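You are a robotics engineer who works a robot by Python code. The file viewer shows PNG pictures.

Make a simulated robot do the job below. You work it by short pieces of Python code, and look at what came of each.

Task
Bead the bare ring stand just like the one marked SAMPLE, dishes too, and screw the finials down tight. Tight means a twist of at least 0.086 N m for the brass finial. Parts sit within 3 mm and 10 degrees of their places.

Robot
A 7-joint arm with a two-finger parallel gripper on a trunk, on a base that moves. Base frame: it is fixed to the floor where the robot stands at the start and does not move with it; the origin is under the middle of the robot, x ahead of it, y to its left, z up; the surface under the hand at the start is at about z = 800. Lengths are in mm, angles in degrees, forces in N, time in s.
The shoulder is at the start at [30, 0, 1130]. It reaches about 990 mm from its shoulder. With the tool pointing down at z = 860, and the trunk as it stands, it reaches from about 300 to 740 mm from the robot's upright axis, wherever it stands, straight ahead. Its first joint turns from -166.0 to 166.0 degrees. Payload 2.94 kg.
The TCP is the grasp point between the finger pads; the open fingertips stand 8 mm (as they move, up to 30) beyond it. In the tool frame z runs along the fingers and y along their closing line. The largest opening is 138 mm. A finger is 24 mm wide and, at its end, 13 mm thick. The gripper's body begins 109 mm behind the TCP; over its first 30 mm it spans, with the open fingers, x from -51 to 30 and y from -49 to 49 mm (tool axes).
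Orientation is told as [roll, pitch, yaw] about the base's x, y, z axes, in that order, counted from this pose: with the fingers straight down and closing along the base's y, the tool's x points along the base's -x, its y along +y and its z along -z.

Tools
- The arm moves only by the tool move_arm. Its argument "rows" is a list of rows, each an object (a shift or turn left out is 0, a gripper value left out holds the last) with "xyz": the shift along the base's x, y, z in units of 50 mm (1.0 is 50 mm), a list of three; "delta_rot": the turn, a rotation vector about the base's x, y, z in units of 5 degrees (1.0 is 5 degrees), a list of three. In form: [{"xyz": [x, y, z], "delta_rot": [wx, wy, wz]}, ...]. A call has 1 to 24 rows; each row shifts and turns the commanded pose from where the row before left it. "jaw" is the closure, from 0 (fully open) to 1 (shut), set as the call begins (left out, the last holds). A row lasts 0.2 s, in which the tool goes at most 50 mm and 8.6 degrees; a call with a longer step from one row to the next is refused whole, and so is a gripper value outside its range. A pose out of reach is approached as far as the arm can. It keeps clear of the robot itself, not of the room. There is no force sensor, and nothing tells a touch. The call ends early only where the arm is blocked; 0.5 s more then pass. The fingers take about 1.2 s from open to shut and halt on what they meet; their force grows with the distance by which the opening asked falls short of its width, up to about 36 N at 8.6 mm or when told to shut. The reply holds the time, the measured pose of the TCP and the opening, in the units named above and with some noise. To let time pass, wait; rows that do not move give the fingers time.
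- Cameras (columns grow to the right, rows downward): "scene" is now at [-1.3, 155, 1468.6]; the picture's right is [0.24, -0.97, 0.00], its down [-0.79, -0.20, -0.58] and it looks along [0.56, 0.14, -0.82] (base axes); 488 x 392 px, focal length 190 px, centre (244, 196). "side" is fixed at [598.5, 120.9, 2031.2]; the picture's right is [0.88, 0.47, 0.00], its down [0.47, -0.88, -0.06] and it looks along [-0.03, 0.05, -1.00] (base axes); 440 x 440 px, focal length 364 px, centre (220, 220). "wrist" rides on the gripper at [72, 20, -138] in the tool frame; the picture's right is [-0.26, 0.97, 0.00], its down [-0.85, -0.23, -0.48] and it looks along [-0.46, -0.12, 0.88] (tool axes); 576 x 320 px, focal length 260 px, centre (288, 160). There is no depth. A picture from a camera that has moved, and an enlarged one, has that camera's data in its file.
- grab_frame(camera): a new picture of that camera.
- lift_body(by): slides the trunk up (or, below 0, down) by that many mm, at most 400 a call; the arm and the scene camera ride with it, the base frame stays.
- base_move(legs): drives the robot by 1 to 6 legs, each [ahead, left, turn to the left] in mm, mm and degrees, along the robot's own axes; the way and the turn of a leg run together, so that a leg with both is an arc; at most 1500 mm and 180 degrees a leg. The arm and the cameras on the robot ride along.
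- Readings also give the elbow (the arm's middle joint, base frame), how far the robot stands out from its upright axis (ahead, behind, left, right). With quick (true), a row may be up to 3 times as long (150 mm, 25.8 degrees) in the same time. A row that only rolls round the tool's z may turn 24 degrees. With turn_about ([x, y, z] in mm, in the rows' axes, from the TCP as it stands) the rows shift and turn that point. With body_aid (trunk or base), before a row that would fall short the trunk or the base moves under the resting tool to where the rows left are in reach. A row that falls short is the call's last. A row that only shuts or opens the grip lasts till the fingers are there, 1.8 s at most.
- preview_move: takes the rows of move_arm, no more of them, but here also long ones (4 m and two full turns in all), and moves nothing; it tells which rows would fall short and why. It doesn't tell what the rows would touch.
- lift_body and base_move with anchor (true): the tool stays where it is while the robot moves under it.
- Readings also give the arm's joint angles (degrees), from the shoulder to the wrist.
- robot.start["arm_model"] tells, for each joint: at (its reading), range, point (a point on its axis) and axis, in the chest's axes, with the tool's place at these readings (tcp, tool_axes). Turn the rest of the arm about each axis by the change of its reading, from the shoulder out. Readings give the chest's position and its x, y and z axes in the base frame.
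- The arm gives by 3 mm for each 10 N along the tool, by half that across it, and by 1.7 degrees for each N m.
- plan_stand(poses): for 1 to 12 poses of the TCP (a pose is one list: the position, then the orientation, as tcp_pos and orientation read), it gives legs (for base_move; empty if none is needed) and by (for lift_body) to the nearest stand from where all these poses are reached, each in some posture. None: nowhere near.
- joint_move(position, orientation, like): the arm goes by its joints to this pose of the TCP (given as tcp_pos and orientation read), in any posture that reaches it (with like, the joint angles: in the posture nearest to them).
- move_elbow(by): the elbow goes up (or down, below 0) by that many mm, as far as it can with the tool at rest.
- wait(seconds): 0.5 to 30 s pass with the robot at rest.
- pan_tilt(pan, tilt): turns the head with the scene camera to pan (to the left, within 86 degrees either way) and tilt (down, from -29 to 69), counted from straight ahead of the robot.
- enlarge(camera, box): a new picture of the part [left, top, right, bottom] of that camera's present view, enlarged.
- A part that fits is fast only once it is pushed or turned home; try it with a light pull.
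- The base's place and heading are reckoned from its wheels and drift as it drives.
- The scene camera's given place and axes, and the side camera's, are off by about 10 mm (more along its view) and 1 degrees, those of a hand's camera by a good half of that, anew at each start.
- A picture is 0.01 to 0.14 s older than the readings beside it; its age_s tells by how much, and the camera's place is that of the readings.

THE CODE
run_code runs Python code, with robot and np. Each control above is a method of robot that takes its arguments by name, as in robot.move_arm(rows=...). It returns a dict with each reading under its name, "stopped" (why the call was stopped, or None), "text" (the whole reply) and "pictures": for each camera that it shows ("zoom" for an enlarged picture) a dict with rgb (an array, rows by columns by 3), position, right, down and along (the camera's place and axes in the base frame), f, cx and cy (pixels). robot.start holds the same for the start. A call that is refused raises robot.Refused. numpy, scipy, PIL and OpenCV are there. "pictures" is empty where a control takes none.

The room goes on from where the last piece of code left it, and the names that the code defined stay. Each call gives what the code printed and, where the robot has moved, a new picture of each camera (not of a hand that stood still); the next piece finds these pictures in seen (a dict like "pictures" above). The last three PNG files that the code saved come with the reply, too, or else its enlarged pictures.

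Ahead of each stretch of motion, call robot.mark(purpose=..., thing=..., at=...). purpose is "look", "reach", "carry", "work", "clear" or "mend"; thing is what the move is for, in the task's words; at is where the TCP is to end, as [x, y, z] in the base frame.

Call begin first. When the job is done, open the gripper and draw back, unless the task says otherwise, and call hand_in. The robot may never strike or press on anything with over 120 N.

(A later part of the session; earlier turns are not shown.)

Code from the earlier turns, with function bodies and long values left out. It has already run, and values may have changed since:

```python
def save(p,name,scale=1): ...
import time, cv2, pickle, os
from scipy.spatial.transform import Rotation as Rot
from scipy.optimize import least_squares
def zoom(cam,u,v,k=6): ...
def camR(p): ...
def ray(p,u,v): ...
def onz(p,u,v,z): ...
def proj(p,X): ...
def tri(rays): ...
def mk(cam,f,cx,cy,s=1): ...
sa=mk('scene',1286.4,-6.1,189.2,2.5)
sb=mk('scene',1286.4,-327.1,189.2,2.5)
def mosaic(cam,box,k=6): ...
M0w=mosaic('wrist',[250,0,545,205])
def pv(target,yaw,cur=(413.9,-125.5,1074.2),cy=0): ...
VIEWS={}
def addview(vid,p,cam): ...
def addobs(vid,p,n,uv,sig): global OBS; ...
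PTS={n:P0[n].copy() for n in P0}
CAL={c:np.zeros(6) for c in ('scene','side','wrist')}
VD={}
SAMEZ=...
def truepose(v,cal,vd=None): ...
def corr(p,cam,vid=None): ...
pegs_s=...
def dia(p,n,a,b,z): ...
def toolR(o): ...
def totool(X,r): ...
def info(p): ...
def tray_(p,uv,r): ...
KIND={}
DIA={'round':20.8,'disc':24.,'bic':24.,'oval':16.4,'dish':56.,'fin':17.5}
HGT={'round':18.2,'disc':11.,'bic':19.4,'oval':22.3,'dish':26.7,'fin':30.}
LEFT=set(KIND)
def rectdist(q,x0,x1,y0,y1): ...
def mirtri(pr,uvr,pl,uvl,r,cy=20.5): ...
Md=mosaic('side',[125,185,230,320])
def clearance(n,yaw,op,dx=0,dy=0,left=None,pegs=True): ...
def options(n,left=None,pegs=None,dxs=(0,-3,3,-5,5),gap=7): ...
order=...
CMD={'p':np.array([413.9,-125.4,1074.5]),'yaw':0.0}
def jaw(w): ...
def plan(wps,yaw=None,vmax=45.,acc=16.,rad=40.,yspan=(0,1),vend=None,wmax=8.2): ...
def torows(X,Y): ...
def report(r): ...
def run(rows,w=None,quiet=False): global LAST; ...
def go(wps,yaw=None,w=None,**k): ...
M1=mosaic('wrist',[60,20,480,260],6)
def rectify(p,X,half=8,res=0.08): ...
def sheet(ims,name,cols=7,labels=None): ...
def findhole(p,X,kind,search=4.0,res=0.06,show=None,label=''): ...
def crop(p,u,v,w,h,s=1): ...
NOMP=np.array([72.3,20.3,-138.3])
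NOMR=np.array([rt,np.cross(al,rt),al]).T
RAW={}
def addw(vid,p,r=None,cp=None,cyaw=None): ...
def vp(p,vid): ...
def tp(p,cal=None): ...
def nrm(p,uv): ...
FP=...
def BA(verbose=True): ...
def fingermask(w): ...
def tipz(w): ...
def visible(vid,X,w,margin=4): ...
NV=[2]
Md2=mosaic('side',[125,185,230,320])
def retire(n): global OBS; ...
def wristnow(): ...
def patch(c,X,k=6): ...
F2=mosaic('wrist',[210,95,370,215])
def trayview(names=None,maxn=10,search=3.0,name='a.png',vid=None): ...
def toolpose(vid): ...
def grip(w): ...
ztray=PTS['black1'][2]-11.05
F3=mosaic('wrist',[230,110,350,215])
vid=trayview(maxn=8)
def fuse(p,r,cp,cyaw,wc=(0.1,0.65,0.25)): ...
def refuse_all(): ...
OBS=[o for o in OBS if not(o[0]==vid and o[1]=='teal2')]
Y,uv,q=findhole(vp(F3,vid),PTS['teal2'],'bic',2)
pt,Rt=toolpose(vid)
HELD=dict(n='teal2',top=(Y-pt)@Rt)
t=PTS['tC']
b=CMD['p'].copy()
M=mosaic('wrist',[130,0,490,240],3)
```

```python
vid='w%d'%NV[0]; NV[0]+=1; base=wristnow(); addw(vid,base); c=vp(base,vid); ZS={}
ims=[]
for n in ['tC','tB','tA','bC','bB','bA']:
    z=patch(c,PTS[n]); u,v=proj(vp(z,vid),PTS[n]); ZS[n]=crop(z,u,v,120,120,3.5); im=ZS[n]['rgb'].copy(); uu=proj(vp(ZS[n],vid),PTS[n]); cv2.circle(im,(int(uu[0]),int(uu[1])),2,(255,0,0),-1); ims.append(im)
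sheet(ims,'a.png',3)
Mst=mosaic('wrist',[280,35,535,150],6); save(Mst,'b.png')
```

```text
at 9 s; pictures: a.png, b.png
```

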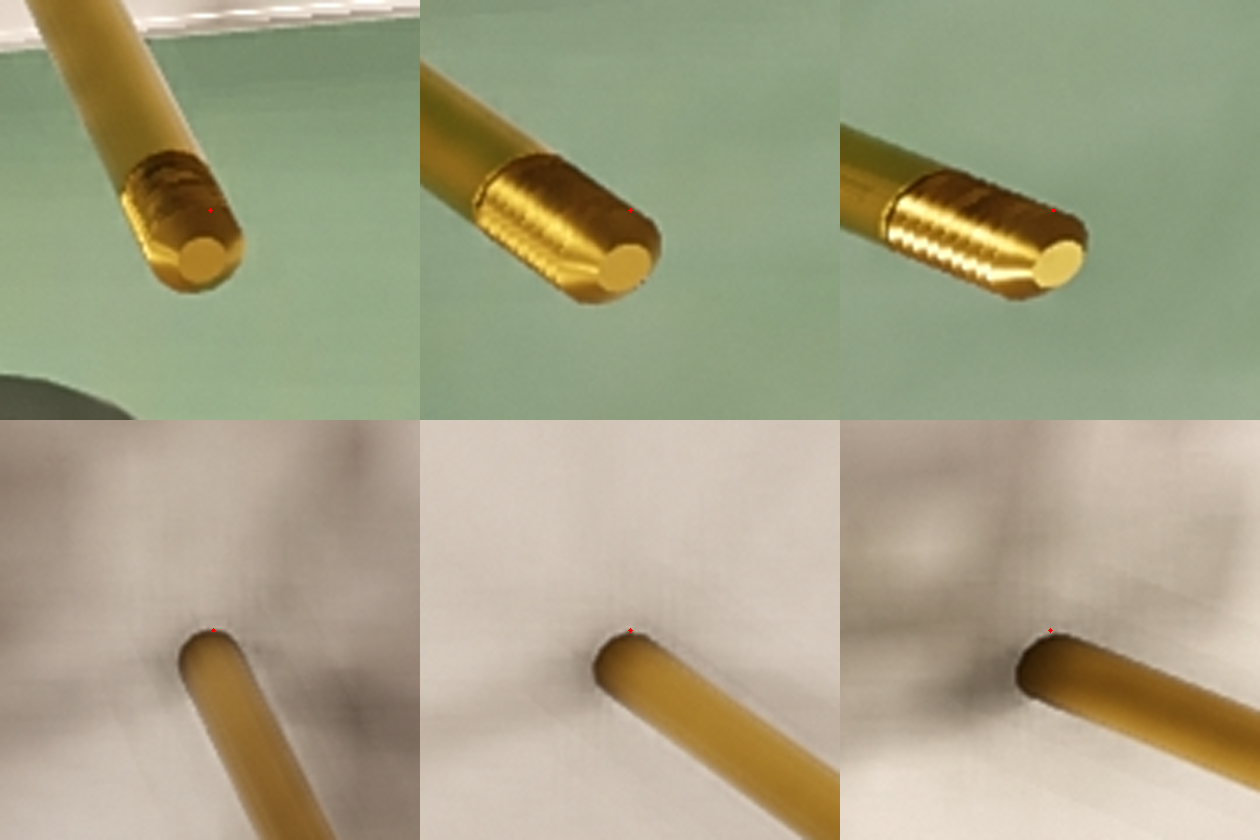

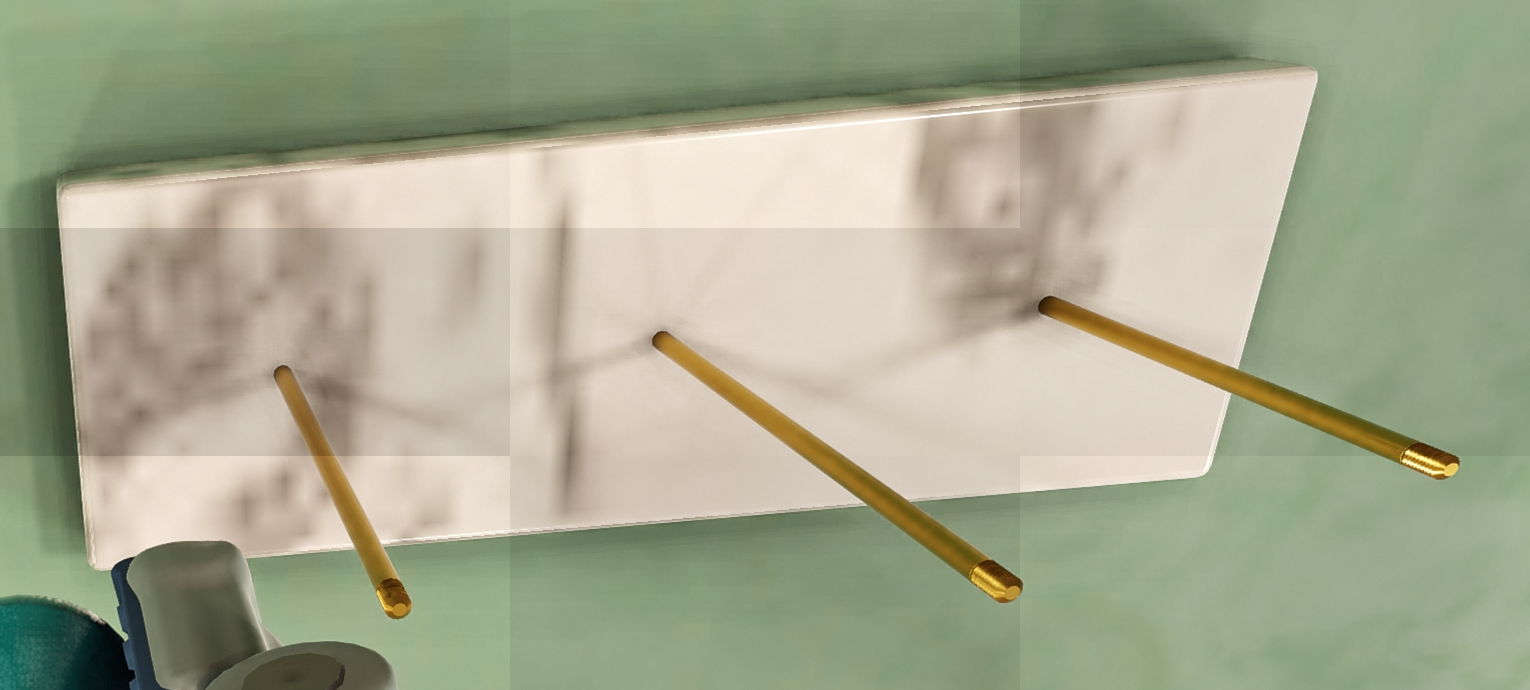

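```python
def edgescore(im,res,items,search,sig):
    f=cv2.GaussianBlur(np.sqrt(im.astype(np.float32)+4),(0,0),sig)
    gx=cv2.Sobel(f,cv2.CV_32F,1,0,ksize=3)/8; gy=-cv2.Sobel(f,cv2.CV_32F,0,1,ksize=3)/8
    n=im.shape[0]; S=np.zeros((n,n),np.float32); cache={}
    for (x,y,t,w) in items:
        k=int(round(np.degrees(t)/3))%60
        if k not in cache:
            c,s=np.cos(np.radians(k*3)),np.sin(np.radians(k*3))
            gn=np.sqrt(((gx*c+gy*s)**2).sum(2)); gt=np.sqrt(((-gx*s+gy*c)**2).sum(2)); cache[k]=np.sqrt(np.maximum(gn-gt,0)+.01).astype(np.float32)
        S+=w*cv2.warpAffine(cache[k],np.float32([[1,0,x/res],[0,1,-y/res]]),(n,n),flags=cv2.INTER_LINEAR|cv2.WARP_INVERSE_MAP)
    c0=(n-1)/2; yy,xx=np.mgrid[:n,:n]; Sm=np.where(np.hypot(xx-c0,yy-c0)*res<=search,S,0)
    j,i=np.unravel_index(Sm.argmax(),S.shape)
    di=.5*(S[j,i-1]-S[j,i+1])/(S[j,i-1]-2*S[j,i]+S[j,i+1]-1e-9); dj=.5*(S[j-1,i]-S[j+1,i])/(S[j-1,i]-2*S[j,i]+S[j+1,i]-1e-9)
    ci,cj=i+np.clip(di,-1,1),j+np.clip(dj,-1,1)
    return np.array([(ci-c0)*res,-(cj-c0)*res,0]),S[j,i]/np.median(S[Sm>0]),(ci,cj)
def showfit(im,res,items,cij,m,label,show):
    v=im.copy(); ci,cj=cij
    for x,y,t,w in items[::2]: cv2.circle(v,(int(round(ci+x/res)),int(round(cj-y/res))),1,(255,0,255),-1)
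    m=int(m/res); i,j=int(ci),int(cj); v=cv2.resize(np.ascontiguousarray(v[max(j-m,0):j+m,max(i-m,0):i+m]),(150,150),interpolation=cv2.INTER_AREA)
    cv2.putText(v,label,(2,12),0,.42,(0,0,0),2); cv2.putText(v,label,(2,12),0,.42,(255,255,255),1); show.append(v)
RR=1.93
def findrod(p,X,top=True,search=4.,show=None,label='',res=0.05):
    im=rectify(p,X,round(search+6),res); d=X-np.array(p['position']); par=-d[:2]/abs(d[2]); a=np.arctan2(par[1],par[0]); e=par/np.linalg.norm(par); nn=np.array([-e[1],e[0]]); it=[]
    if top:
        for t in np.linspace(0,2*np.pi,36,endpoint=False): it.append((.95*np.cos(t),.95*np.sin(t),t,1.))
        for t in a+np.linspace(np.pi/2,1.5*np.pi,24): it.append((RR*np.cos(t)+par[0]*1.3,RR*np.sin(t)+par[1]*1.3,t,.5))
        for l in np.linspace(0,3,10):
            for s in(1,-1): q=par*1.3+e*l+s*RR*nn; it.append((q[0],q[1],a+np.pi/2,.7))
    else:
        for t in a+np.linspace(-np.pi/2,np.pi/2,30): it.append((RR*np.cos(t),RR*np.sin(t),t,1.))
        for l in np.linspace(0,3,10):
            for s in(1,-1): q=-e*l+s*RR*nn; it.append((q[0],q[1],a+np.pi/2,1.))
    dx,q,cij=edgescore(im,res,it,search,max(1.3,.6*np.linalg.norm(d)/p['f']/res)); Y=X+dx
    if show is not None: showfit(im,res,it,cij,4.5,'%s %.1f'%(label,q),show)
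    return Y,proj(p,Y),q
STM={'tA','tB','tC','bA','bB','bC'}
def heldblocks(vid,X):
    if not HELD: return False
    pt,Rt=toolpose(vid); Xt=(X-pt)@Rt; c=tp({})['position']; k=KIND[HELD['n']]
    Ls=c+np.linspace(0,1,400)[:,None]*(Xt-c); top=HELD['top']
    prof={'round':[(0,5),(4,9),(9.2,10.6),(14.5,9),(18.5,5)],'bic':[(0,5),(10,12.2),(19.9,5)],'disc':[(0,7),(2.5,12.2),(8.5,12.2),(11,7)],'oval':[(0,6),(11,8.4),(22.7,6)],'dish':[(-8,28.5),(3,28.5),(6,12),(27,12)],'fin':[(0,4),(5,9.3),(19,9.3),(19.1,7),(31,7)]}[k]
    h=Ls[:,2]-top[2]; r=np.interp(h,*zip(*prof),left=-9,right=-9)
    return bool(np.any(np.hypot(Ls[:,0]-top[0],Ls[:,1]-top[1])<r+2.2))
def standview(vid=None,search=4.,show=None,names=None):
    base=wristnow()
    if vid is None: vid='w%d'%NV[0]; NV[0]+=1; addw(vid,base)
    c=vp(base,vid); got=[]
    for n in sorted(names or STM):
        if not visible(vid,PTS[n],LAST['width'],2) or heldblocks(vid,PTS[n]): continue
        z=patch(c,PTS[n])
        if z is None: continue
        Y,uv,q=findrod(vp(z,vid),PTS[n],n[0]=='t',search,show,n)
        if q>2.0: addobs(vid,z,n,uv,.8 if n[0]=='t' else 1.2); got.append(n)
    return vid,got
sh=[]; print(standview(vid,show=sh))
base=wristnow(); c=vp(base,vid)
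for n in ['red1','ybic','red2','bround','blue','roval']:
    z=patch(c,PTS[n]); Y,uv,q=findhole(vp(z,vid),PTS[n],KIND[n],4,show=sh,label=n)
    if q>2.3: addobs(vid,z,n,uv,1.5)
sheet(sh,'a.png',6)
OBS=[o[:4]+(o[4]*2.5,) if (o[0] in('s0','d0') and o[1] in('tA','tB','tC','bA','bB','bC')) else o for o in OBS]
sg=BA(2)
for n in sorted(STM): print(n,PTS[n],sg[n])
print(np.linalg.norm((PTS['tA']-PTS['tB'])[:2]),np.linalg.norm((PTS['tC']-PTS['tB'])[:2]))
```

```text
('w5', ['bA', 'bB', 'bC', 'tA', 'tB'])
rms 0.37 worst [('w1', 'woval', 1.4), ('w1', 'ydisc1', 1.4), ('d0', 'ybic', 1.3), ('s0', 'purple', 1.1)]
scene [  3.74  -1.05 -20.21] [-0.64 -0.61  0.72] +- [1.85 3.73 4.73] [0.18 0.15 0.11]
side [  3.44   2.19 -30.4 ] [0.09 0.16 0.49] +- [5.99 5.42 5.93] [0.26 0.29 0.13]
wrist [ 0.87 -1.14  4.6 ] [-0.29  0.23  0.21] +- [0.23 2.69 4.97] [0.08 0.07 0.05]
cam in tool [  70.92   20.82 -133.72]
bA [339.59 603.93 836.96] [0.68 1.51 5.93]
bB [366.95 528.6  836.96] [0.69 1.1  5.93]
bC [394.12 453.33 836.96] [0.76 0.74 5.93]
tA [339.6  603.93 943.95] [0.68 1.52 5.78]
tB [366.96 528.59 973.51] [0.68 1.1  5.76]
tC [394.11 453.33 961.72] [0.77 0.75 5.99]
80.15273643055896 80.00865442377847
at 9 s; pictures: a.png
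```

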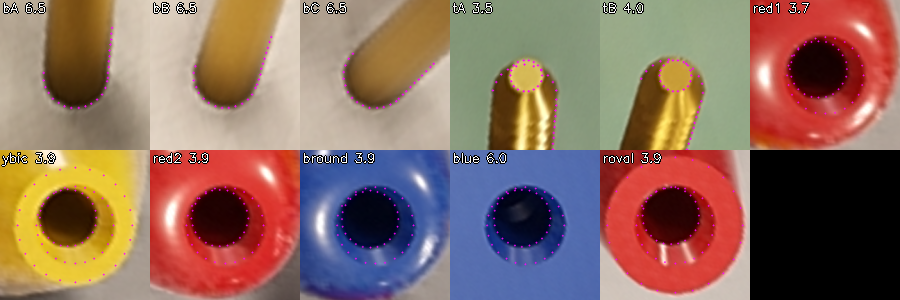

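```python
z=patch(c,PTS['tC']); Y,uv,q=findrod(vp(z,vid),PTS['tC'],True,3); addobs(vid,z,'tC',uv,.8); print(q); BA(False)
HGT.update(round=18.5,disc=11.05,bic=19.9,oval=22.7,dish=27.0)
def heldmeasure(show=None,search=2.5):
    # top of the held part's hole in the tool frame; its depth is known from the grasp
    base=wristnow(); ct=tp(base); top=HELD['top']; u,v=proj(ct,top); z=tp(zoom('wrist',u,v))
    Fm=np.diag([-1.,1,-1]); zz=dict(z); zz.update({k:Fm@np.array(z[k]) for k in('position','right','down','along')})
    Y,uv,q=findhole(zz,Fm@top,KIND[HELD['n']],search,show=show,label='held'); new=Fm@Y
    print('held',HELD['n'],new,'moved',new-top,'q %.1f'%q); HELD['top']=new; return new
def bottom_t(): return HELD['top']+[0,0,HGT[KIND[HELD['n']]]]
def over(rod,gap,yaw=None):
    yaw=CMD['yaw'] if yaw is None else yaw
    return PTS['t'+rod]+[0,0,gap]-toolR([0,0,yaw])@bottom_t()
heldmeasure()
h=over('C',30); go([[h[0],h[1],h[2]+14],h],rad=12,vmax=25,acc=10)
sh=[]; vid,got=standview(show=sh); print(got); heldmeasure(sh); sheet(sh,'a.png',7); sg=BA()
def offset(vid,rod):
    pt,Rt=toolpose(vid); B=pt+Rt@bottom_t(); print('true-cmd',pt-CMD['p'],'true-reading',pt-LAST['tcp_pos'],'tip - hole',PTS['t'+rod]-B); return PTS['t'+rod]-B
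offset(vid,'C')
for n in sorted(STM): print(n,PTS[n],sg[n])
```

```text
4.341926
held teal2 [ 0.69 -0.25 -1.92] moved [0.2  0.07 0.  ] q 2.5
t 9.9 cmd [ 394.72  453.73 1010.36] 30.0 err [-0.12  0.27 -1.06] ori [-0.1, 0.0, 30.1] w 23.8 j7 26.5 stop None
['bA', 'bB', 'bC', 'tA', 'tB', 'tC']
held teal2 [ 0.72 -0.24 -1.92] moved [0.03 0.01 0.  ] q 2.5
rms 0.36 worst [('w1', 'woval', 1.4), ('w1', 'ydisc1', 1.4), ('d0', 'ybic', 1.4), ('s0', 'purple', 1.1)]
wrist [ 0.91 -1.11  4.48] [-0.29  0.21  0.2 ] +- [0.2  2.69 4.97] [0.07 0.06 0.05]
cam in tool [  70.94   20.87 -133.84]
true-cmd [ 0.24  0.07 -0.44] true-reading [ 0.35 -0.2   0.62] tip - hole [ -0.09   0.25 -30.34]
bA [339.62 604.33 835.82] [0.56 1.08 5.81]
bB [366.98 528.9  835.82] [0.57 0.73 5.81]
bC [394.35 453.46 835.82] [0.61 0.43 5.81]
tA [339.61 604.33 943.13] [0.55 1.08 5.71]
tB [366.98 528.9  972.85] [0.56 0.74 5.7 ]
tC [394.37 453.44 961.6 ] [0.61 0.42 5.7 ]
at 10 s; pictures: scene, wrist, side, a.png
```

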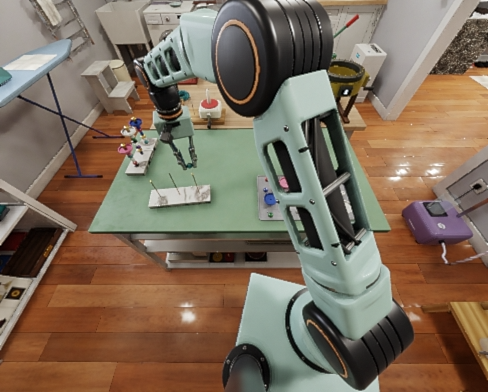

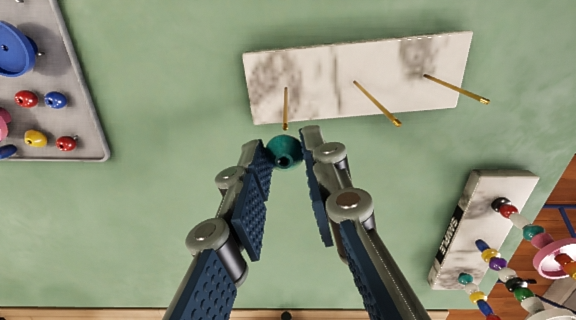

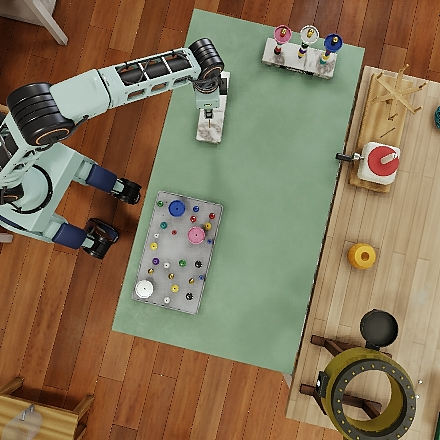

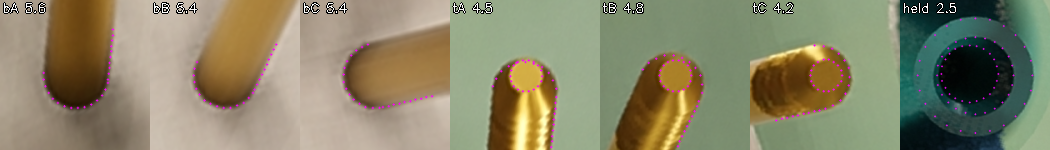

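```python
go([CMD['p']+[-0.1,0.2,-27]],vmax=18,acc=8)
sh=[]; vid,got=standview(show=sh); print(got); sheet(sh,'a.png',7); sg=BA(False)
o=offset(vid,'C'); print(LAST['joint angles'])
z=zoom('scene',194,172,6); save(z,'b.png',1.5)
```

```text
t 11.0 cmd [394.62 453.93 983.36] 30.0 err [0.48 0.87 0.04] ori [-0.1, 0.0, 30.1] w 23.8 j7 26.8 stop None
['bA', 'bB', 'bC', 'tA', 'tB']
true-cmd [0.57 0.9  0.2 ] true-reading [0.08 0.03 0.16] tip - hole [-0.18 -0.64 -4.12]
[-43.5, 40.2, 12.3, 77.5, -9.0, 63.3, 26.8]
at 11 s; pictures: scene, wrist, side, a.png, b.png
```

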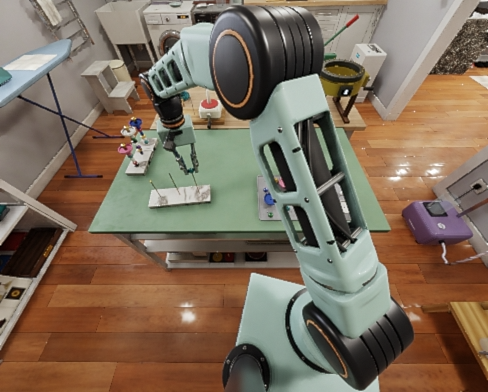

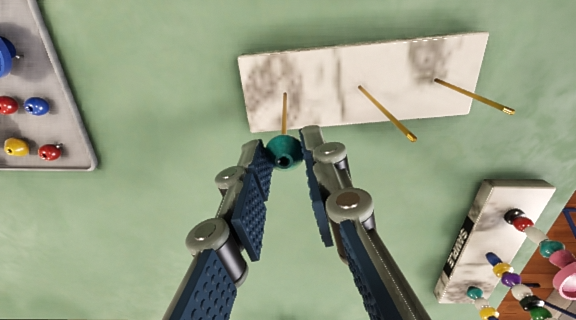

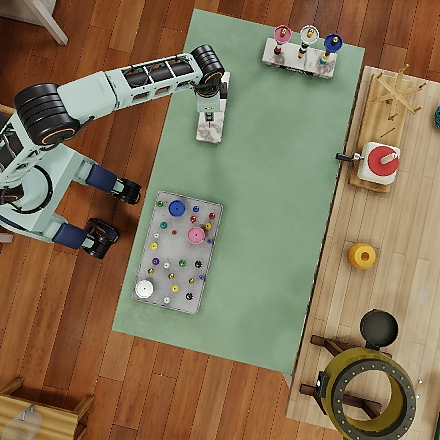

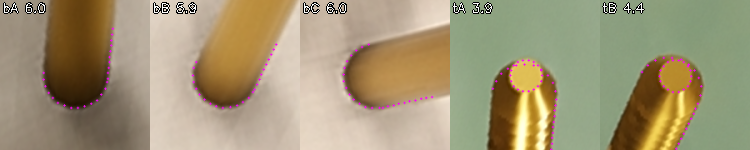

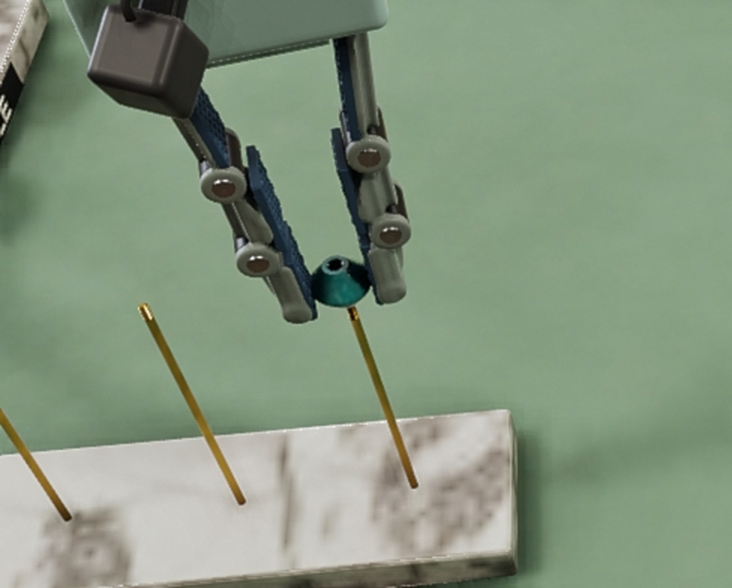

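```python
p=CMD['p'].copy()
go([p+[o[0],o[1],-3],p+[o[0],o[1],-36]],vmax=8,acc=4,rad=1)
sh=[]; vid,got=standview(show=sh,names=['tA','tB','bA','bB','bC']); print(got); sg=BA(False)
o=offset(vid,'C'); print(LAST['joint angles'], VD[vid][:3],np.degrees(VD[vid][3:]))
z=zoom('wrist',285,152,6); z2=zoom('scene',196,178,6); sheet([z['rgb'],z2['rgb']],'a.png',2)
```

```text
t 12.5 cmd [394.43 453.28 947.36] 30.0 err [-0.23 -0.58 -1.26] ori [0.0, 0.0, 30.1] w 23.8 j7 27.1 stop None
['bA', 'bB', 'bC', 'tA', 'tB']
true-cmd [ 0.15  0.09 -0.33] true-reading [0.38 0.67 0.93] tip - hole [ 0.41  0.65 32.11]
[-43.6, 42.4, 11.9, 80.0, -9.4, 58.5, 27.1] [0.13 0.38 0.31] [ 0.02 -0.03  0.02]
at 13 s; pictures: scene, wrist, side, a.png
```

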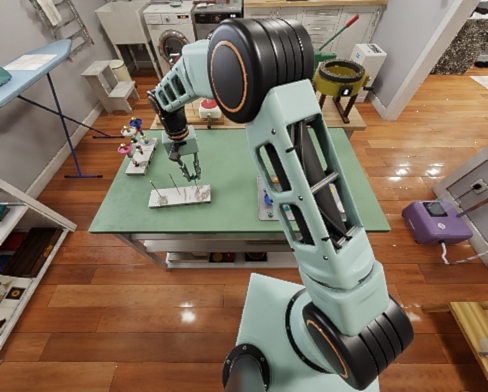

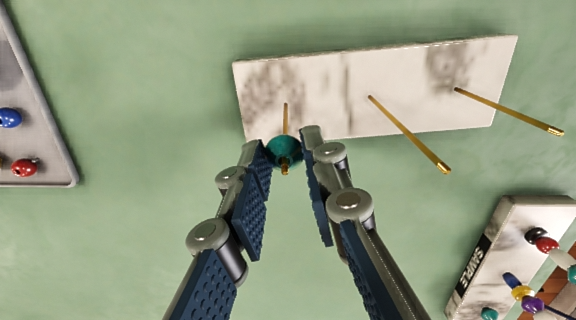

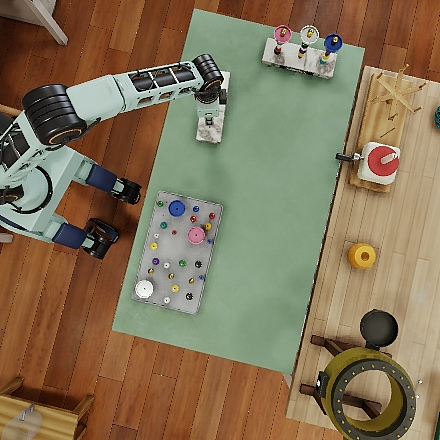

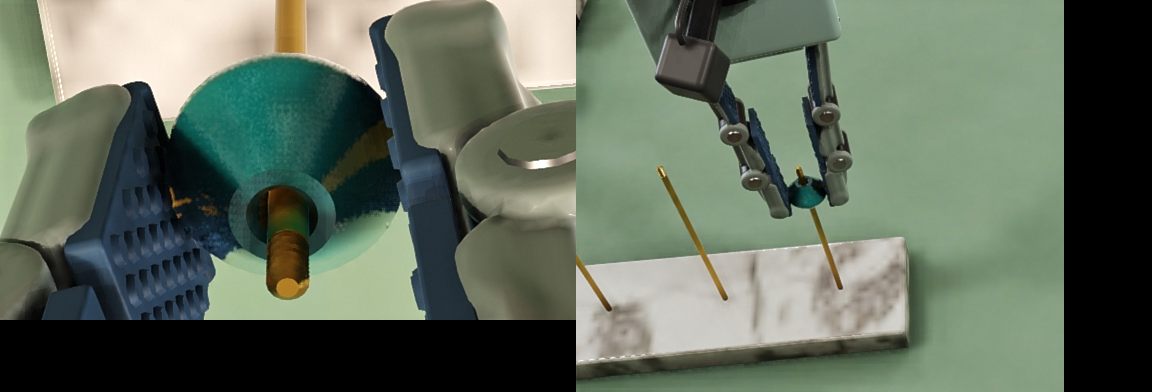

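```python
STACK={'A':[],'B':[],'C':[]}
EMEAN=np.array([0.25,0.25,0.])
def seat(rod): return PTS['b'+rod][2]+sum(HGT[KIND[n]] for n in STACK[rod])
def lowpose(rod):
    p=over(rod,0)-EMEAN; z1=seat(rod)+5+bottom_t()[2]; z2=PTS['t'+rod][2]-88
    return np.array([p[0],p[1],max(z1,z2)])
def release(rod,w):
    global HELD
    robot.mark(purpose='clear',thing=NAME[HELD['n']],at=CMD['p'].tolist())
    STACK[rod].append(HELD['n']); STM.discard('b'+rod); HELD=None; grip(w)
NAME={'teal1':'teal bead','teal2':'teal bead','white1':'white round bead','white2':'white round bead','ydisc1':'yellow disc bead','ydisc2':'yellow disc bead','boval1':'blue oval bead','boval2':'blue oval bead','red1':'red round bead','red2':'red round bead','purple':'purple bead','black1':'black disc bead','black2':'black disc bead','green':'green round bead','woval':'white oval bead','pink':'pink dish','blue':'blue dish','white':'white dish','fin1':'brass finial','fin2':'brass finial','fin3':'brass finial'}
def sidecheck(save_as=None):
    Mx=vp(mosaic('side',[128,188,228,318]),'d0'); out={}
    for n in sorted(LEFT):
        X=PTS[n]; a=rectify(vp(MdREF,'d0'),X,9,.25).astype(float); b=rectify(Mx,X,9,.25).astype(float)
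        a=a-a.mean();b=b-b.mean(); cc=(a*b).sum()/np.sqrt((a*a).sum()*(b*b).sum())
        if cc<.9: out[n]=round(float(cc),2)
    print('changed on the tray:',out)
    if save_as or out: save(Mx,save_as or 'tray.png')
    return Mx,out
go([lowpose('C')],vmax=22,acc=10)
release('C',29)
MdREF=Md; Mx,out=sidecheck()
z=zoom('scene',196,184,6); save(z,'b.png',1.3)
```

```text
t 14.2 cmd [394.75 453.79 873.15] 30.0 err [-0.45 -0.19 -1.45] ori [-0.1, 0.1, 30.1] w 23.8 j7 27.9 stop None
t 14.7 cmd [394.75 453.79 873.15] 30.0 err [-0.45 -0.29 -1.25] ori [-0.1, 0.0, 30.1] w 29.1 j7 27.9 stop None
changed on the tray: {'green': 0.89, 'pink': 0.18, 'purple': 0.74, 'roval': 0.8}
at 15 s; pictures: scene, wrist, side, tray.png, b.png
```

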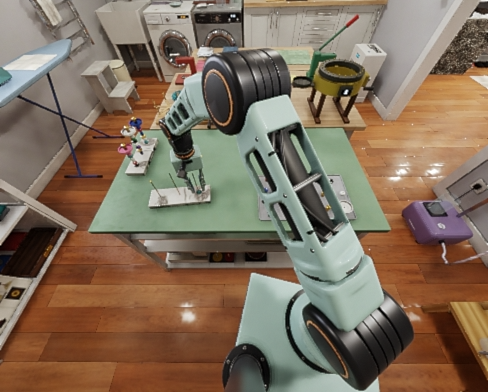

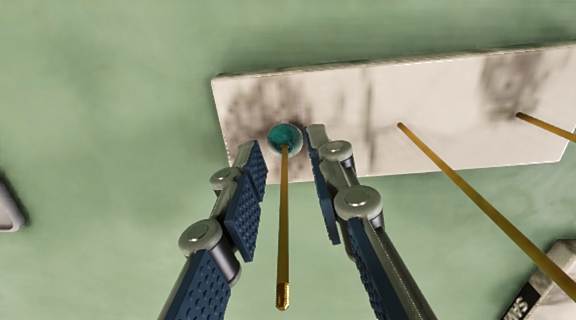

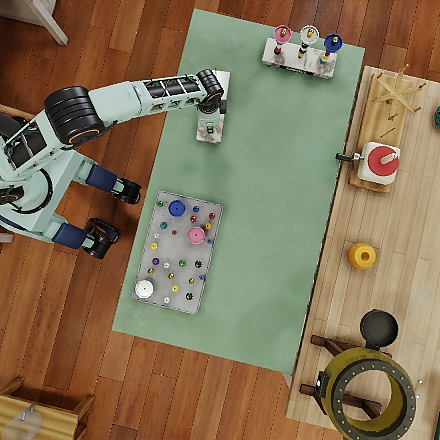

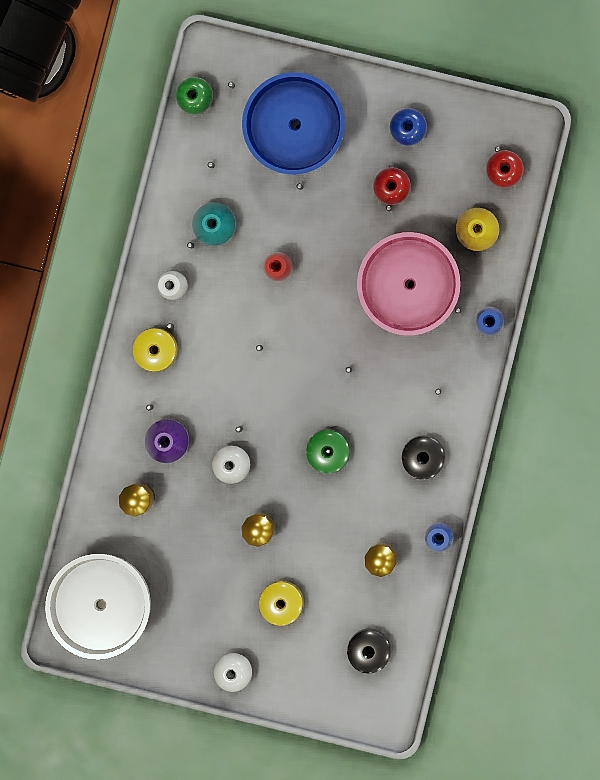

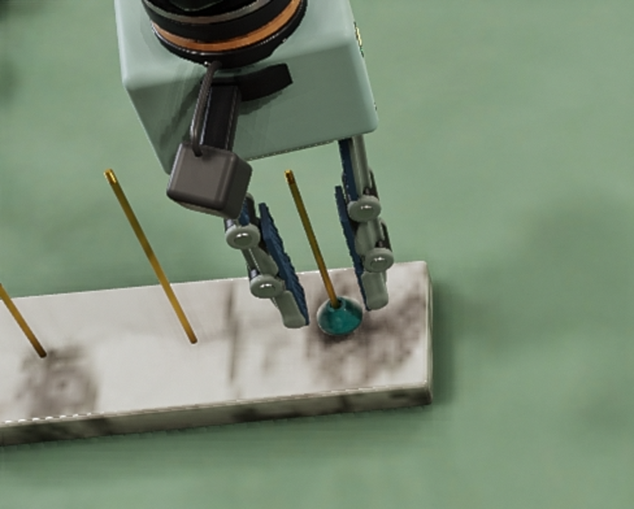

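```python
MdREF=Mx; MdREF.update({k:Md[k] for k in('position','right','down','along')})
ztray=PTS['black1'][2]-11.05
csa=vp(sa,'s0'); csb=vp(sb,'s0'); cw=vp(M0w,'w0'); c1=vp(M1,'w1')
for a,b in [((581,733),(1276,39)),((1137,545),(733,576)),((909,375),(980,664))]: print(tri([ray(csa,*a),ray(cw,*b)])[0],ztray)
PEG=np.array([onz(csa,*a,ztray+6) for a in pegs_s])
TRC=np.array([onz(csa,218,130,ztray+5),onz(csb,805,122,ztray+5),onz(csb,1080,865,ztray+5),onz(csa,250,868,ztray+5)])
for n,c_ in [('fin1',(680,952)),('fin2',(582,748)),('fin3',(473,512))]: PTS[n]=onz(cw,*c_,ztray)+[0,0,30]
PTS['pink']=findhole(vp(Mx,'d0'),np.array([*PTS['pink'][:2],PTS['blue'][2]]),'dish',2)[0]
DIA.update(round=21.3,disc=24.3,bic=24.3,oval=16.8,dish=57.5)
left=set(LEFT)
for n in order[1:]:
    o=options(n,left); print(n,[x for x in o if x[2]==0][:3],'|',o[:2]); left.discard(n)
TIPH={'round':4.5,'bic':5.,'oval':7.,'disc':2.2}
def gpos(n,yaw,dx=0,dy=0,tip=None):
    c,s=np.cos(np.radians(yaw)),np.sin(np.radians(yaw)); b=PTS[n]
    return np.array([b[0]+c*dx-s*dy,b[1]+s*dx+c*dy,ztray+(TIPH[KIND[n]] if tip is None else tip)+12.5])
def pnp(vid,loose=1.):
    ob=[o for o in OBS if o[0]==vid]; v=VIEWS[vid]; X=np.array([PTS[o[1]] for o in ob]); U=np.array([o[2:4] for o in ob]); sg=np.array([o[4] for o in ob]); arm=-(v['R']@(NOMR.T@NOMP))
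    def res(x):
        d=x*[1,1,1,1e-3,1e-3,1e-3]; pos,R=truepose(v,CAL['wrist'],d); q=(X-pos)@R; e=(q[:,:2]/q[:,2:]-U)/np.hypot(sg[:,None],.05/q[:,2:]); e=e/(1+(e**2).sum(1,keepdims=True)/9)**.25
        return np.concatenate([e.ravel(),(d[:3]+np.cross(d[3:],arm))/[.45*loose,.45*loose,.45],d[3:]/np.radians([.09,.09,.09*loose])])
    s=least_squares(res,np.zeros(6)); VD[vid]=s.x*[1,1,1,1e-3,1e-3,1e-3]
    return np.round(np.hypot(*s.fun[:2*len(ob)].reshape(-1,2).T),1)
def reach(n,yaw,dx=0,dy=0,gap=7,tip=None,hov=12):
    g=gpos(n,yaw,dx,dy,tip); p=CMD['p'].copy(); zc=max(PTS['tB'][2]+42,p[2]+25)
    robot.mark(purpose='reach',thing=NAME[n],at=g.tolist())
    hz=max(PTS[n][2],ztray+22)+hov+12.5; d=g[:2]-p[:2]; mid=p[:2]+d*.3
    go([[p[0],p[1],zc],[mid[0],mid[1],zc],[g[0],g[1],hz+70],[g[0],g[1],hz]],yaw,w=DIA[KIND[n]]+gap,rad=[25,70,55],yspan=(.16,.88),vend=12)
    vid=trayview(maxn=7); print('pnp',pnp(vid)); pt,Rt=toolpose(vid)
    z=zoom('wrist',288,135,3.5); Y,uv,q=findhole(vp(z,vid),PTS[n],KIND[n],3); print(n,'seen-map',Y-PTS[n],'q %.1f'%q,'true-cmd',pt-CMD['p']); 
    if q>2: PTS[n]=Y
    save(z,'b.png'); return vid
vid=reach('white2',104,dx=2)
```

```text
[391.09 114.53 825.47] 819.2432043506176
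[475.12  -9.82 825.6 ] 819.2432043506176
[514.77  48.26 825.12] 819.2432043506176
white2 [(7.7, 104, 0, 'rim')] | [(12.7, 104, 5, 'rim'), (10.7, 104, 3, 'rim')]
ydisc2 [(21.2, -34, 0, 'fin2'), (14.4, 98, 0, 'black2'), (6.0, 44, 0, 'fin2')] | [(22.5, -22, 5, 'fin1'), (22.1, -28, 3, 'black2')]
boval1 [(8.9, 2, 0, 'pink')] | [(13.8, 2, 5, 'pink'), (11.9, 2, 3, 'pink')]
red1 [] | [(1.0, -28, -5, 'ybic'), (-0.4, -31, -3, 'rim')]
boval2 [(8.0, 41, 0, 'black1'), (7.2, 80, 0, 'black1'), (5.2, 11, 0, 'black1')] | [(9.0, 8, 5, 'black1'), (8.0, 41, 5, 'black1')]
ydisc1 [(1.8, 104, 0, 'rim'), (1.8, 56, 0, 'rim')] | [(3.4, 62, 5, 'woval'), (2.8, 59, 3, 'peg')]
purple [(1.8, -40, 0, 'fin3'), (-0.9, 98, 0, 'white1')] | [(6.8, -40, -5, 'fin3'), (4.8, -40, -3, 'fin3')]
white1 [(10.2, 107, 0, 'peg'), (1.2, 71, 0, 'fin2')] | [(10.7, -55, 5, 'peg'), (10.7, -64, 3, 'fin2')]
black1 [(7.7, 14, 0, 'peg'), (5.3, 41, 0, 'peg'), (5.3, -13, 0, 'peg')] | [(9.3, 41, -5, 'peg'), (7.7, 14, 5, 'peg')]
green [(3.1, 14, 0, 'rim')] | [(3.1, 14, 0, 'rim'), (2.4, 20, 3, 'peg')]
black2 [(14.8, 20, 0, 'fin1'), (5.1, 104, 0, 'rim')] | [(14.8, 20, 0, 'fin1'), (14.8, 20, -3, 'fin1')]
red2 [(3.7, -52, 0, 'peg'), (2.5, 89, 0, 'blue')] | [(5.6, -61, 5, 'peg'), (4.9, -58, 3, 'peg')]
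woval [(17.7, 83, 0, 'teal1'), (4.4, -7, 0, 'teal1')] | [(22.6, 83, -5, 'teal1'), (20.7, 83, -3, 'teal1')]
teal1 [(6.4, 83, 0, 'roval'), (4.2, 44, 0, 'peg')] | [(6.5, 59, -5, 'peg'), (6.4, 83, 5, 'roval')]
t 19.4 cmd [ 535.91 -127.68  865.74] 104.0 err [-0.81 -1.12 -0.44] ori [0.1, 0.1, 104.1] w 27.8 j7 -106.4 stop None
pnp [1.  0.5 0.2]
white2 seen-map [-0.01  0.05  0.  ] q 3.6 true-cmd [ 0.37 -1.16 -0.2 ]
at 19 s; pictures: scene, wrist, side, a.png, b.png
```

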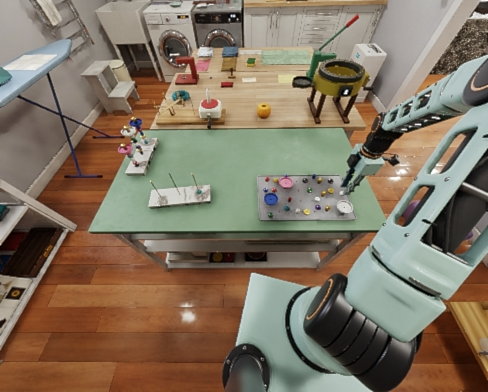

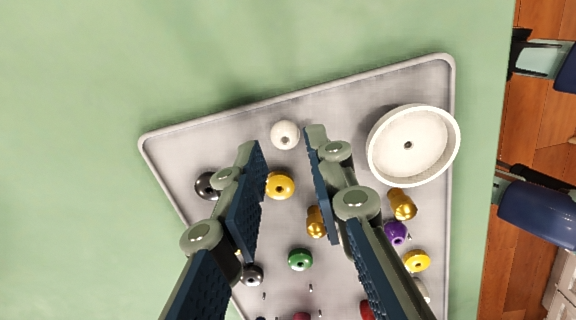

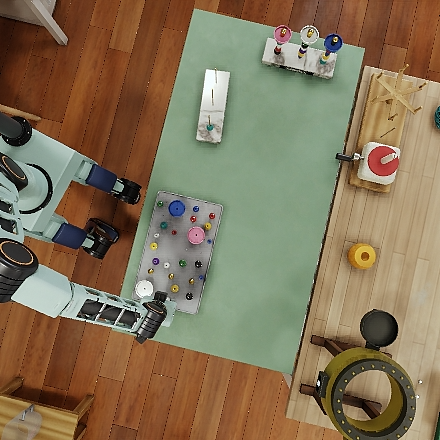

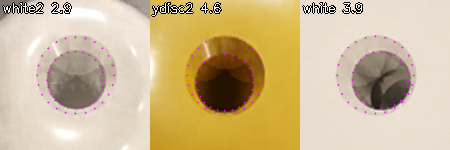

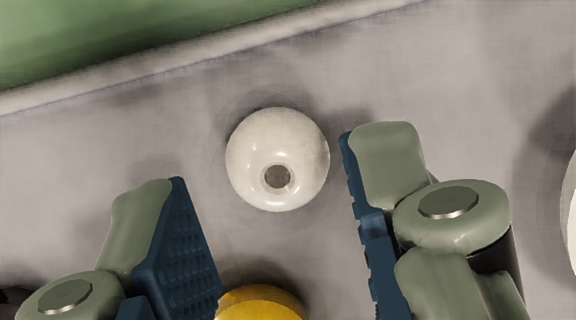

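```python
trayview(['gdisc','ydisc1'],vid=vid,name=None); BA(); ztray=PTS['black1'][2]-11.05; print(ztray,FP['tip31'])
SQ=4.0
def take(n,vid,dx=0,dy=0,tip=None,k=.6,sq=None):
    global HELD
    pt,Rt=toolpose(vid); e=pt-CMD['p']; g=gpos(n,CMD['yaw'],dx,dy,tip)-k*e*[1,1,0]+[0,0,.3]; p=CMD['p'].copy()
    go([[g[0],g[1],p[2]-6],g],vmax=16,acc=9,rad=3)
    grip(DIA[KIND[n]]-(sq or SQ)-.3)
    LEFT.discard(n); v2=trayview(maxn=5,name=None); r=pnp(v2) if any(o[0]==v2 for o in OBS) else None; pt,Rt=toolpose(v2)
    HELD=dict(n=n,top=(PTS[n]-pt)@Rt); print('pnp',r,'true-cmd',pt-CMD['p'],'tip above tray %.1f'%(pt[2]-12.3-ztray))
    sh=[]; heldmeasure(sh); z=zoom('wrist',286,150,5); HELD['img']=z['rgb']
    assert abs(LAST['width']-DIA[KIND[n]])<2.0,'width'
    return v2
STP=['tA','tB','tC','bA','bB','bC']
def carry(rod,yaw=30,gap=28,lift=60):
    p=CMD['p'].copy(); h=over(rod,gap,yaw)-EMEAN; n=HELD['n']
    robot.mark(purpose='carry',thing=NAME[n],at=[h[0],h[1],float(max(seat(rod)+5+bottom_t()[2],PTS['t'+rod][2]-88))])
    zc=max(h[2]+22,PTS['tB'][2]+bottom_t()[2]+30); d=h[:2]-p[:2]; L=np.linalg.norm(d); m=h[:2]-d/L*(210 if rod=='C' else 240)
    go([[p[0],p[1],p[2]+lift+20],[m[0],m[1],zc],[h[0],h[1],zc],h],yaw,rad=[45,80,28],yspan=(.1,.88),vend=10)
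    return standcheck(rod)
def standcheck(rod,search=4.):
    sh=[]; old=HELD['top'].copy(); heldmeasure(sh); vid,got=standview(show=sh,search=search); r=pnp(vid,4.); d=VD[vid]
    pt,Rt=toolpose(vid); v=VIEWS[vid]; pf=v['pos']-v['R']@NOMR.T@NOMP
    print(got,r,'vision-reading',pt-pf,'yaw %.2f'%np.degrees(d[5])); o=offset(vid,rod)
    z=zoom('wrist',286,140,5); sheet(sh,'a.png',7); sheet([HELD.get('img',z['rgb']),z['rgb']],'b.png',2)
    return vid,o,pt-pf
take('white2',vid,dx=2)
vid,o,dv=carry('C')
```

```text
rms 0.35 worst [('d0', 'ybic', 1.4), ('w1', 'woval', 1.4), ('w1', 'ydisc1', 1.3), ('s0', 'purple', 1.1)]
wrist [ 0.92 -1.24  4.24] [-0.28  0.21  0.2 ] +- [0.18 2.68 4.95] [0.06 0.05 0.04]
cam in tool [  71.16   20.94 -133.98]
819.4848494465924 [12.14 16.01 13.43]
t 20.4 cmd [ 535.45 -127.11  836.78] 104.0 err [0.55 1.21 0.22] ori [0.1, 0.1, 104.1] w 27.8 j7 -105.4 stop None
t 21.2 cmd [ 535.45 -127.11  836.78] 104.0 err [-0.95  0.41  0.32] ori [0.1, 0.1, 104.1] w 21.3 j7 -105.4 stop None
pnp [0.2] true-cmd [-0.26  0.44  0.42] tip above tray 5.4
held white2 [ 3.17  0.19 -0.85] moved [0.18 0.19 0.  ] q 2.2
t 25.4 cmd [ 396.86  454.55 1006.99] 30.0 err [-0.46  0.25 -0.39] ori [-0.2, -0.1, 30.0] w 21.3 j7 27.2 stop None
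held white2 [ 3.18  0.1  -0.85] moved [ 0.01 -0.09  0.  ] q 2.7
['bA', 'bB', 'tA', 'tB', 'tC'] [0.1 0.2 0.2 0.1 0.1] vision-reading [0.51 0.64 0.16] yaw -0.08
true-cmd [ 0.07  1.06 -0.13] true-reading [0.52 0.81 0.26] tip - hole [  0.09  -0.7  -27.87]
at 25 s; pictures: scene, wrist, side, a.png, b.png
```

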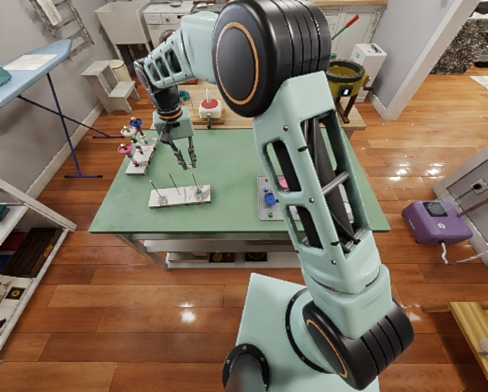

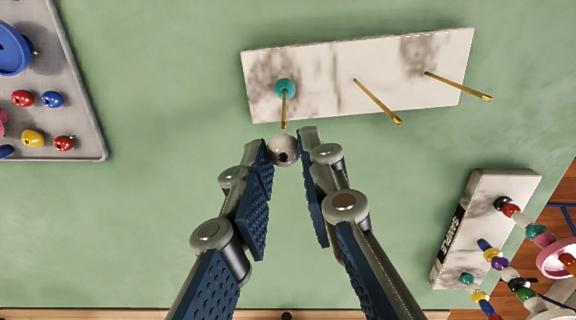

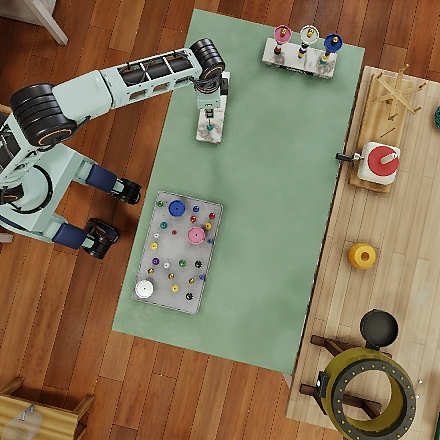

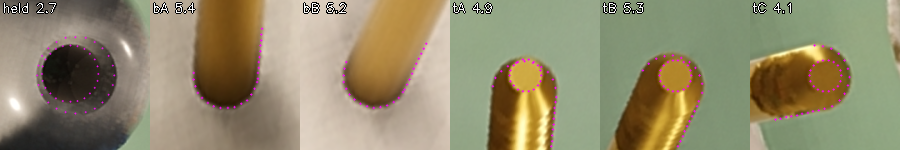

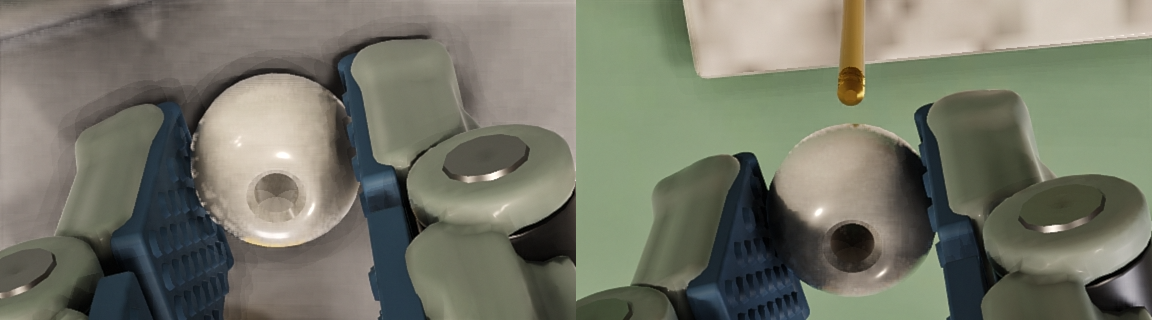

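```python
def standupdate(vid,gain):
    # shift the stand's map by part of what this view says
    v=VIEWS[vid]; d=VD[vid]*gain; c=v['pos']; Rz=Rot.from_rotvec([0,0,-d[5]]).as_matrix()
    for n in STP: PTS[n]=c+Rz@(PTS[n]-c-[d[0],d[1],0])
def thread(rod,vid,o,dv,wnext,k=.5):
    global OBS
    big=np.hypot(*dv[:2])>1.3
    p=CMD['p'].copy(); a=p[:2]+o[:2]
    standupdate(vid,1. if big else .25); OBS=[x for x in OBS if x[0]!=vid]
    lp=lowpose(rod); t=lp[:2]*(1-k)+a*k; z0=p[2]+o[2]; H=HGT[KIND[HELD['n']]]
    zs=[p[2]-7,z0+9,z0+3,z0-2,z0-7]; v=7.; z=zs[-1]
    zend=min(lp[2],z0-H*.5)
    while z-zend>1e-6:
        v=min(v+5,22,max(np.sqrt(2*8*(z-zend))*.8,3)); z=max(z-v,zend); zs.append(z)
    X=[p]+[np.array([*(t if z>z0-H else t*.5+lp[:2]*.5),z]) for z in zs]
    run(torows(np.array(X),np.full(len(X),CMD['yaw'])))
    w0=LAST['width']; z1=zoom('wrist',286,175,3)
    assert abs(LAST['tcp_pos'][2]-CMD['p'][2])<2.6,'not down'
    release(rod,max(wnext,w0+5))
    z2=zoom('wrist',286,175,3); sheet([z1['rgb'],z2['rgb']],'c.png',2)
def sidecheck(save_as=None):
    Mx=mosaic('side',[128,188,228,318]); out={}; A=vp(MdREF,'d0'); B=vp(Mx,'d0')
    for n in sorted(LEFT):
        h=DIA[KIND[n]]/2+1; f=lambda p:(lambda a:a-cv2.GaussianBlur(a,(0,0),5))(cv2.GaussianBlur(rectify(p,PTS[n]-[0,0,5],h,.4).astype(np.float32),(0,0),1))
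        a,b=f(A),f(B); cc=(a*b).sum()/np.sqrt((a*a).sum()*(b*b).sum())
        if cc<.75: out[n]=round(float(cc),2)
    print('changed on the tray:',out)
    if save_as or out: save(Mx,save_as or 'tray.png')
    return Mx,out
thread('C',vid,o,dv,32)
Mx,out=sidecheck()
```

```text
t 28.0 cmd [396.76 454.32 877.59] 30.0 err [0.04 0.78 0.11] ori [-0.1, -0.1, 30.0] w 21.3 j7 28.5 stop None
t 28.6 cmd [396.76 454.32 877.59] 30.0 err [ 0.04  0.78 -0.29] ori [-0.1, -0.1, 30.0] w 31.9 j7 28.6 stop None
changed on the tray: {}
at 29 s; pictures: scene, wrist, side, c.png
```

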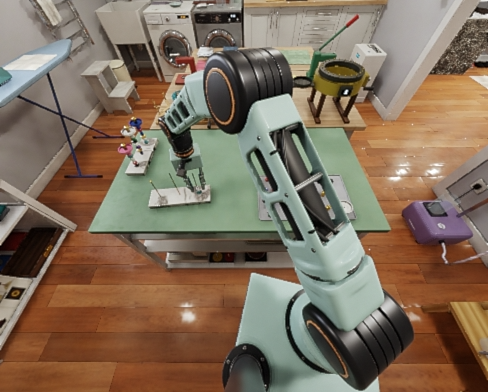

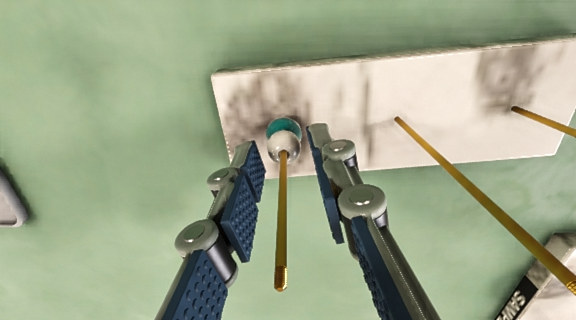

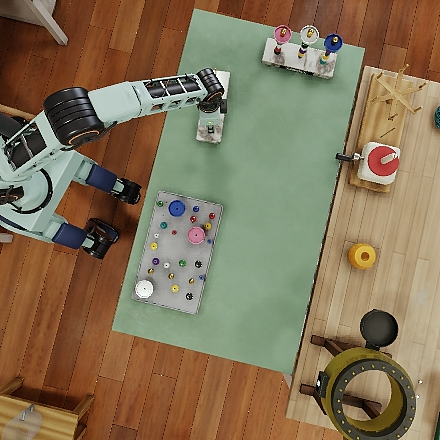

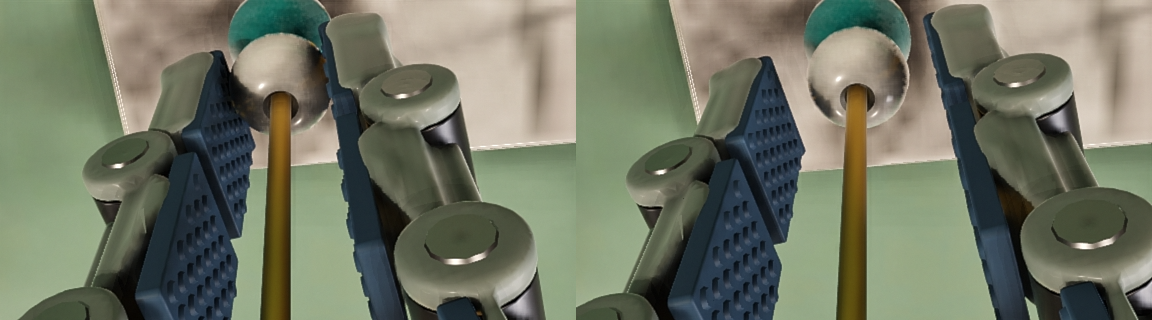

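```python
TIPH['disc']=2.5
def fetch(n,yaw,rod,dx=0,dy=0,gap=7,tip=None):
    print(n,'clearance',clearance(n,yaw,DIA[KIND[n]]+gap,dx,dy,pegs=(tip or TIPH[KIND[n]])<6.8))
    old=PTS[n].copy(); vid=reach(n,yaw,dx,dy,gap,tip)
    assert any(o[0]==vid and o[1]==n for o in OBS) and np.linalg.norm(PTS[n]-old)<1.5,'bead not where mapped'
    take(n,vid,dx,dy,tip); return carry(rod)
vid,o,dv=fetch('ydisc2',-25,'C')
```

```text
ydisc2 clearance (18.779935185012658, 'fin2')
t 33.0 cmd [541.73 -84.02 865.98] -25.0 err [1.17 1.72 0.42] ori [-0.1, -0.1, -25.0] w 31.9 j7 11.7 stop None
pnp [1.1 0.4 0.6 0.4 0.5]
ydisc2 seen-map [ 0.09 -0.    0.  ] q 3.8 true-cmd [0.8  1.79 0.62]
t 34.1 cmd [541.34 -85.1  834.78] -25.0 err [0.76 0.1  0.82] ori [-0.1, -0.1, -25.0] w 31.9 j7 11.2 stop None
t 34.9 cmd [541.34 -85.1  834.78] -25.0 err [0.66 0.2  0.62] ori [-0.1, -0.1, -25.0] w 24.9 j7 11.2 stop None
pnp [0.6 1.  0.3 0.9] true-cmd [0.19 0.82 0.43] tip above tray 3.4
held ydisc2 [-0.15  0.12  4.68] moved [ 0.   -0.24  0.  ] q 2.5
t 38.9 cmd [ 393.83  452.8  1005.08] 30.0 err [0.57 0.1  0.32] ori [-0.2, 0.2, 30.1] w 24.9 j7 27.1 stop None
held ydisc2 [-0.41  0.04  4.68] moved [-0.27 -0.08  0.  ] q 3.0
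['bA', 'bB', 'tA', 'tB'] [0.2 0.2 0.2 0.1] vision-reading [-0.08  0.25 -0.11] yaw -0.05
true-cmd [0.44 0.84 0.08] true-reading [-0.13  0.74 -0.24] tip - hole [ -0.45  -0.6  -28.08]
at 39 s; pictures: scene, wrist, side, a.png, b.png
```

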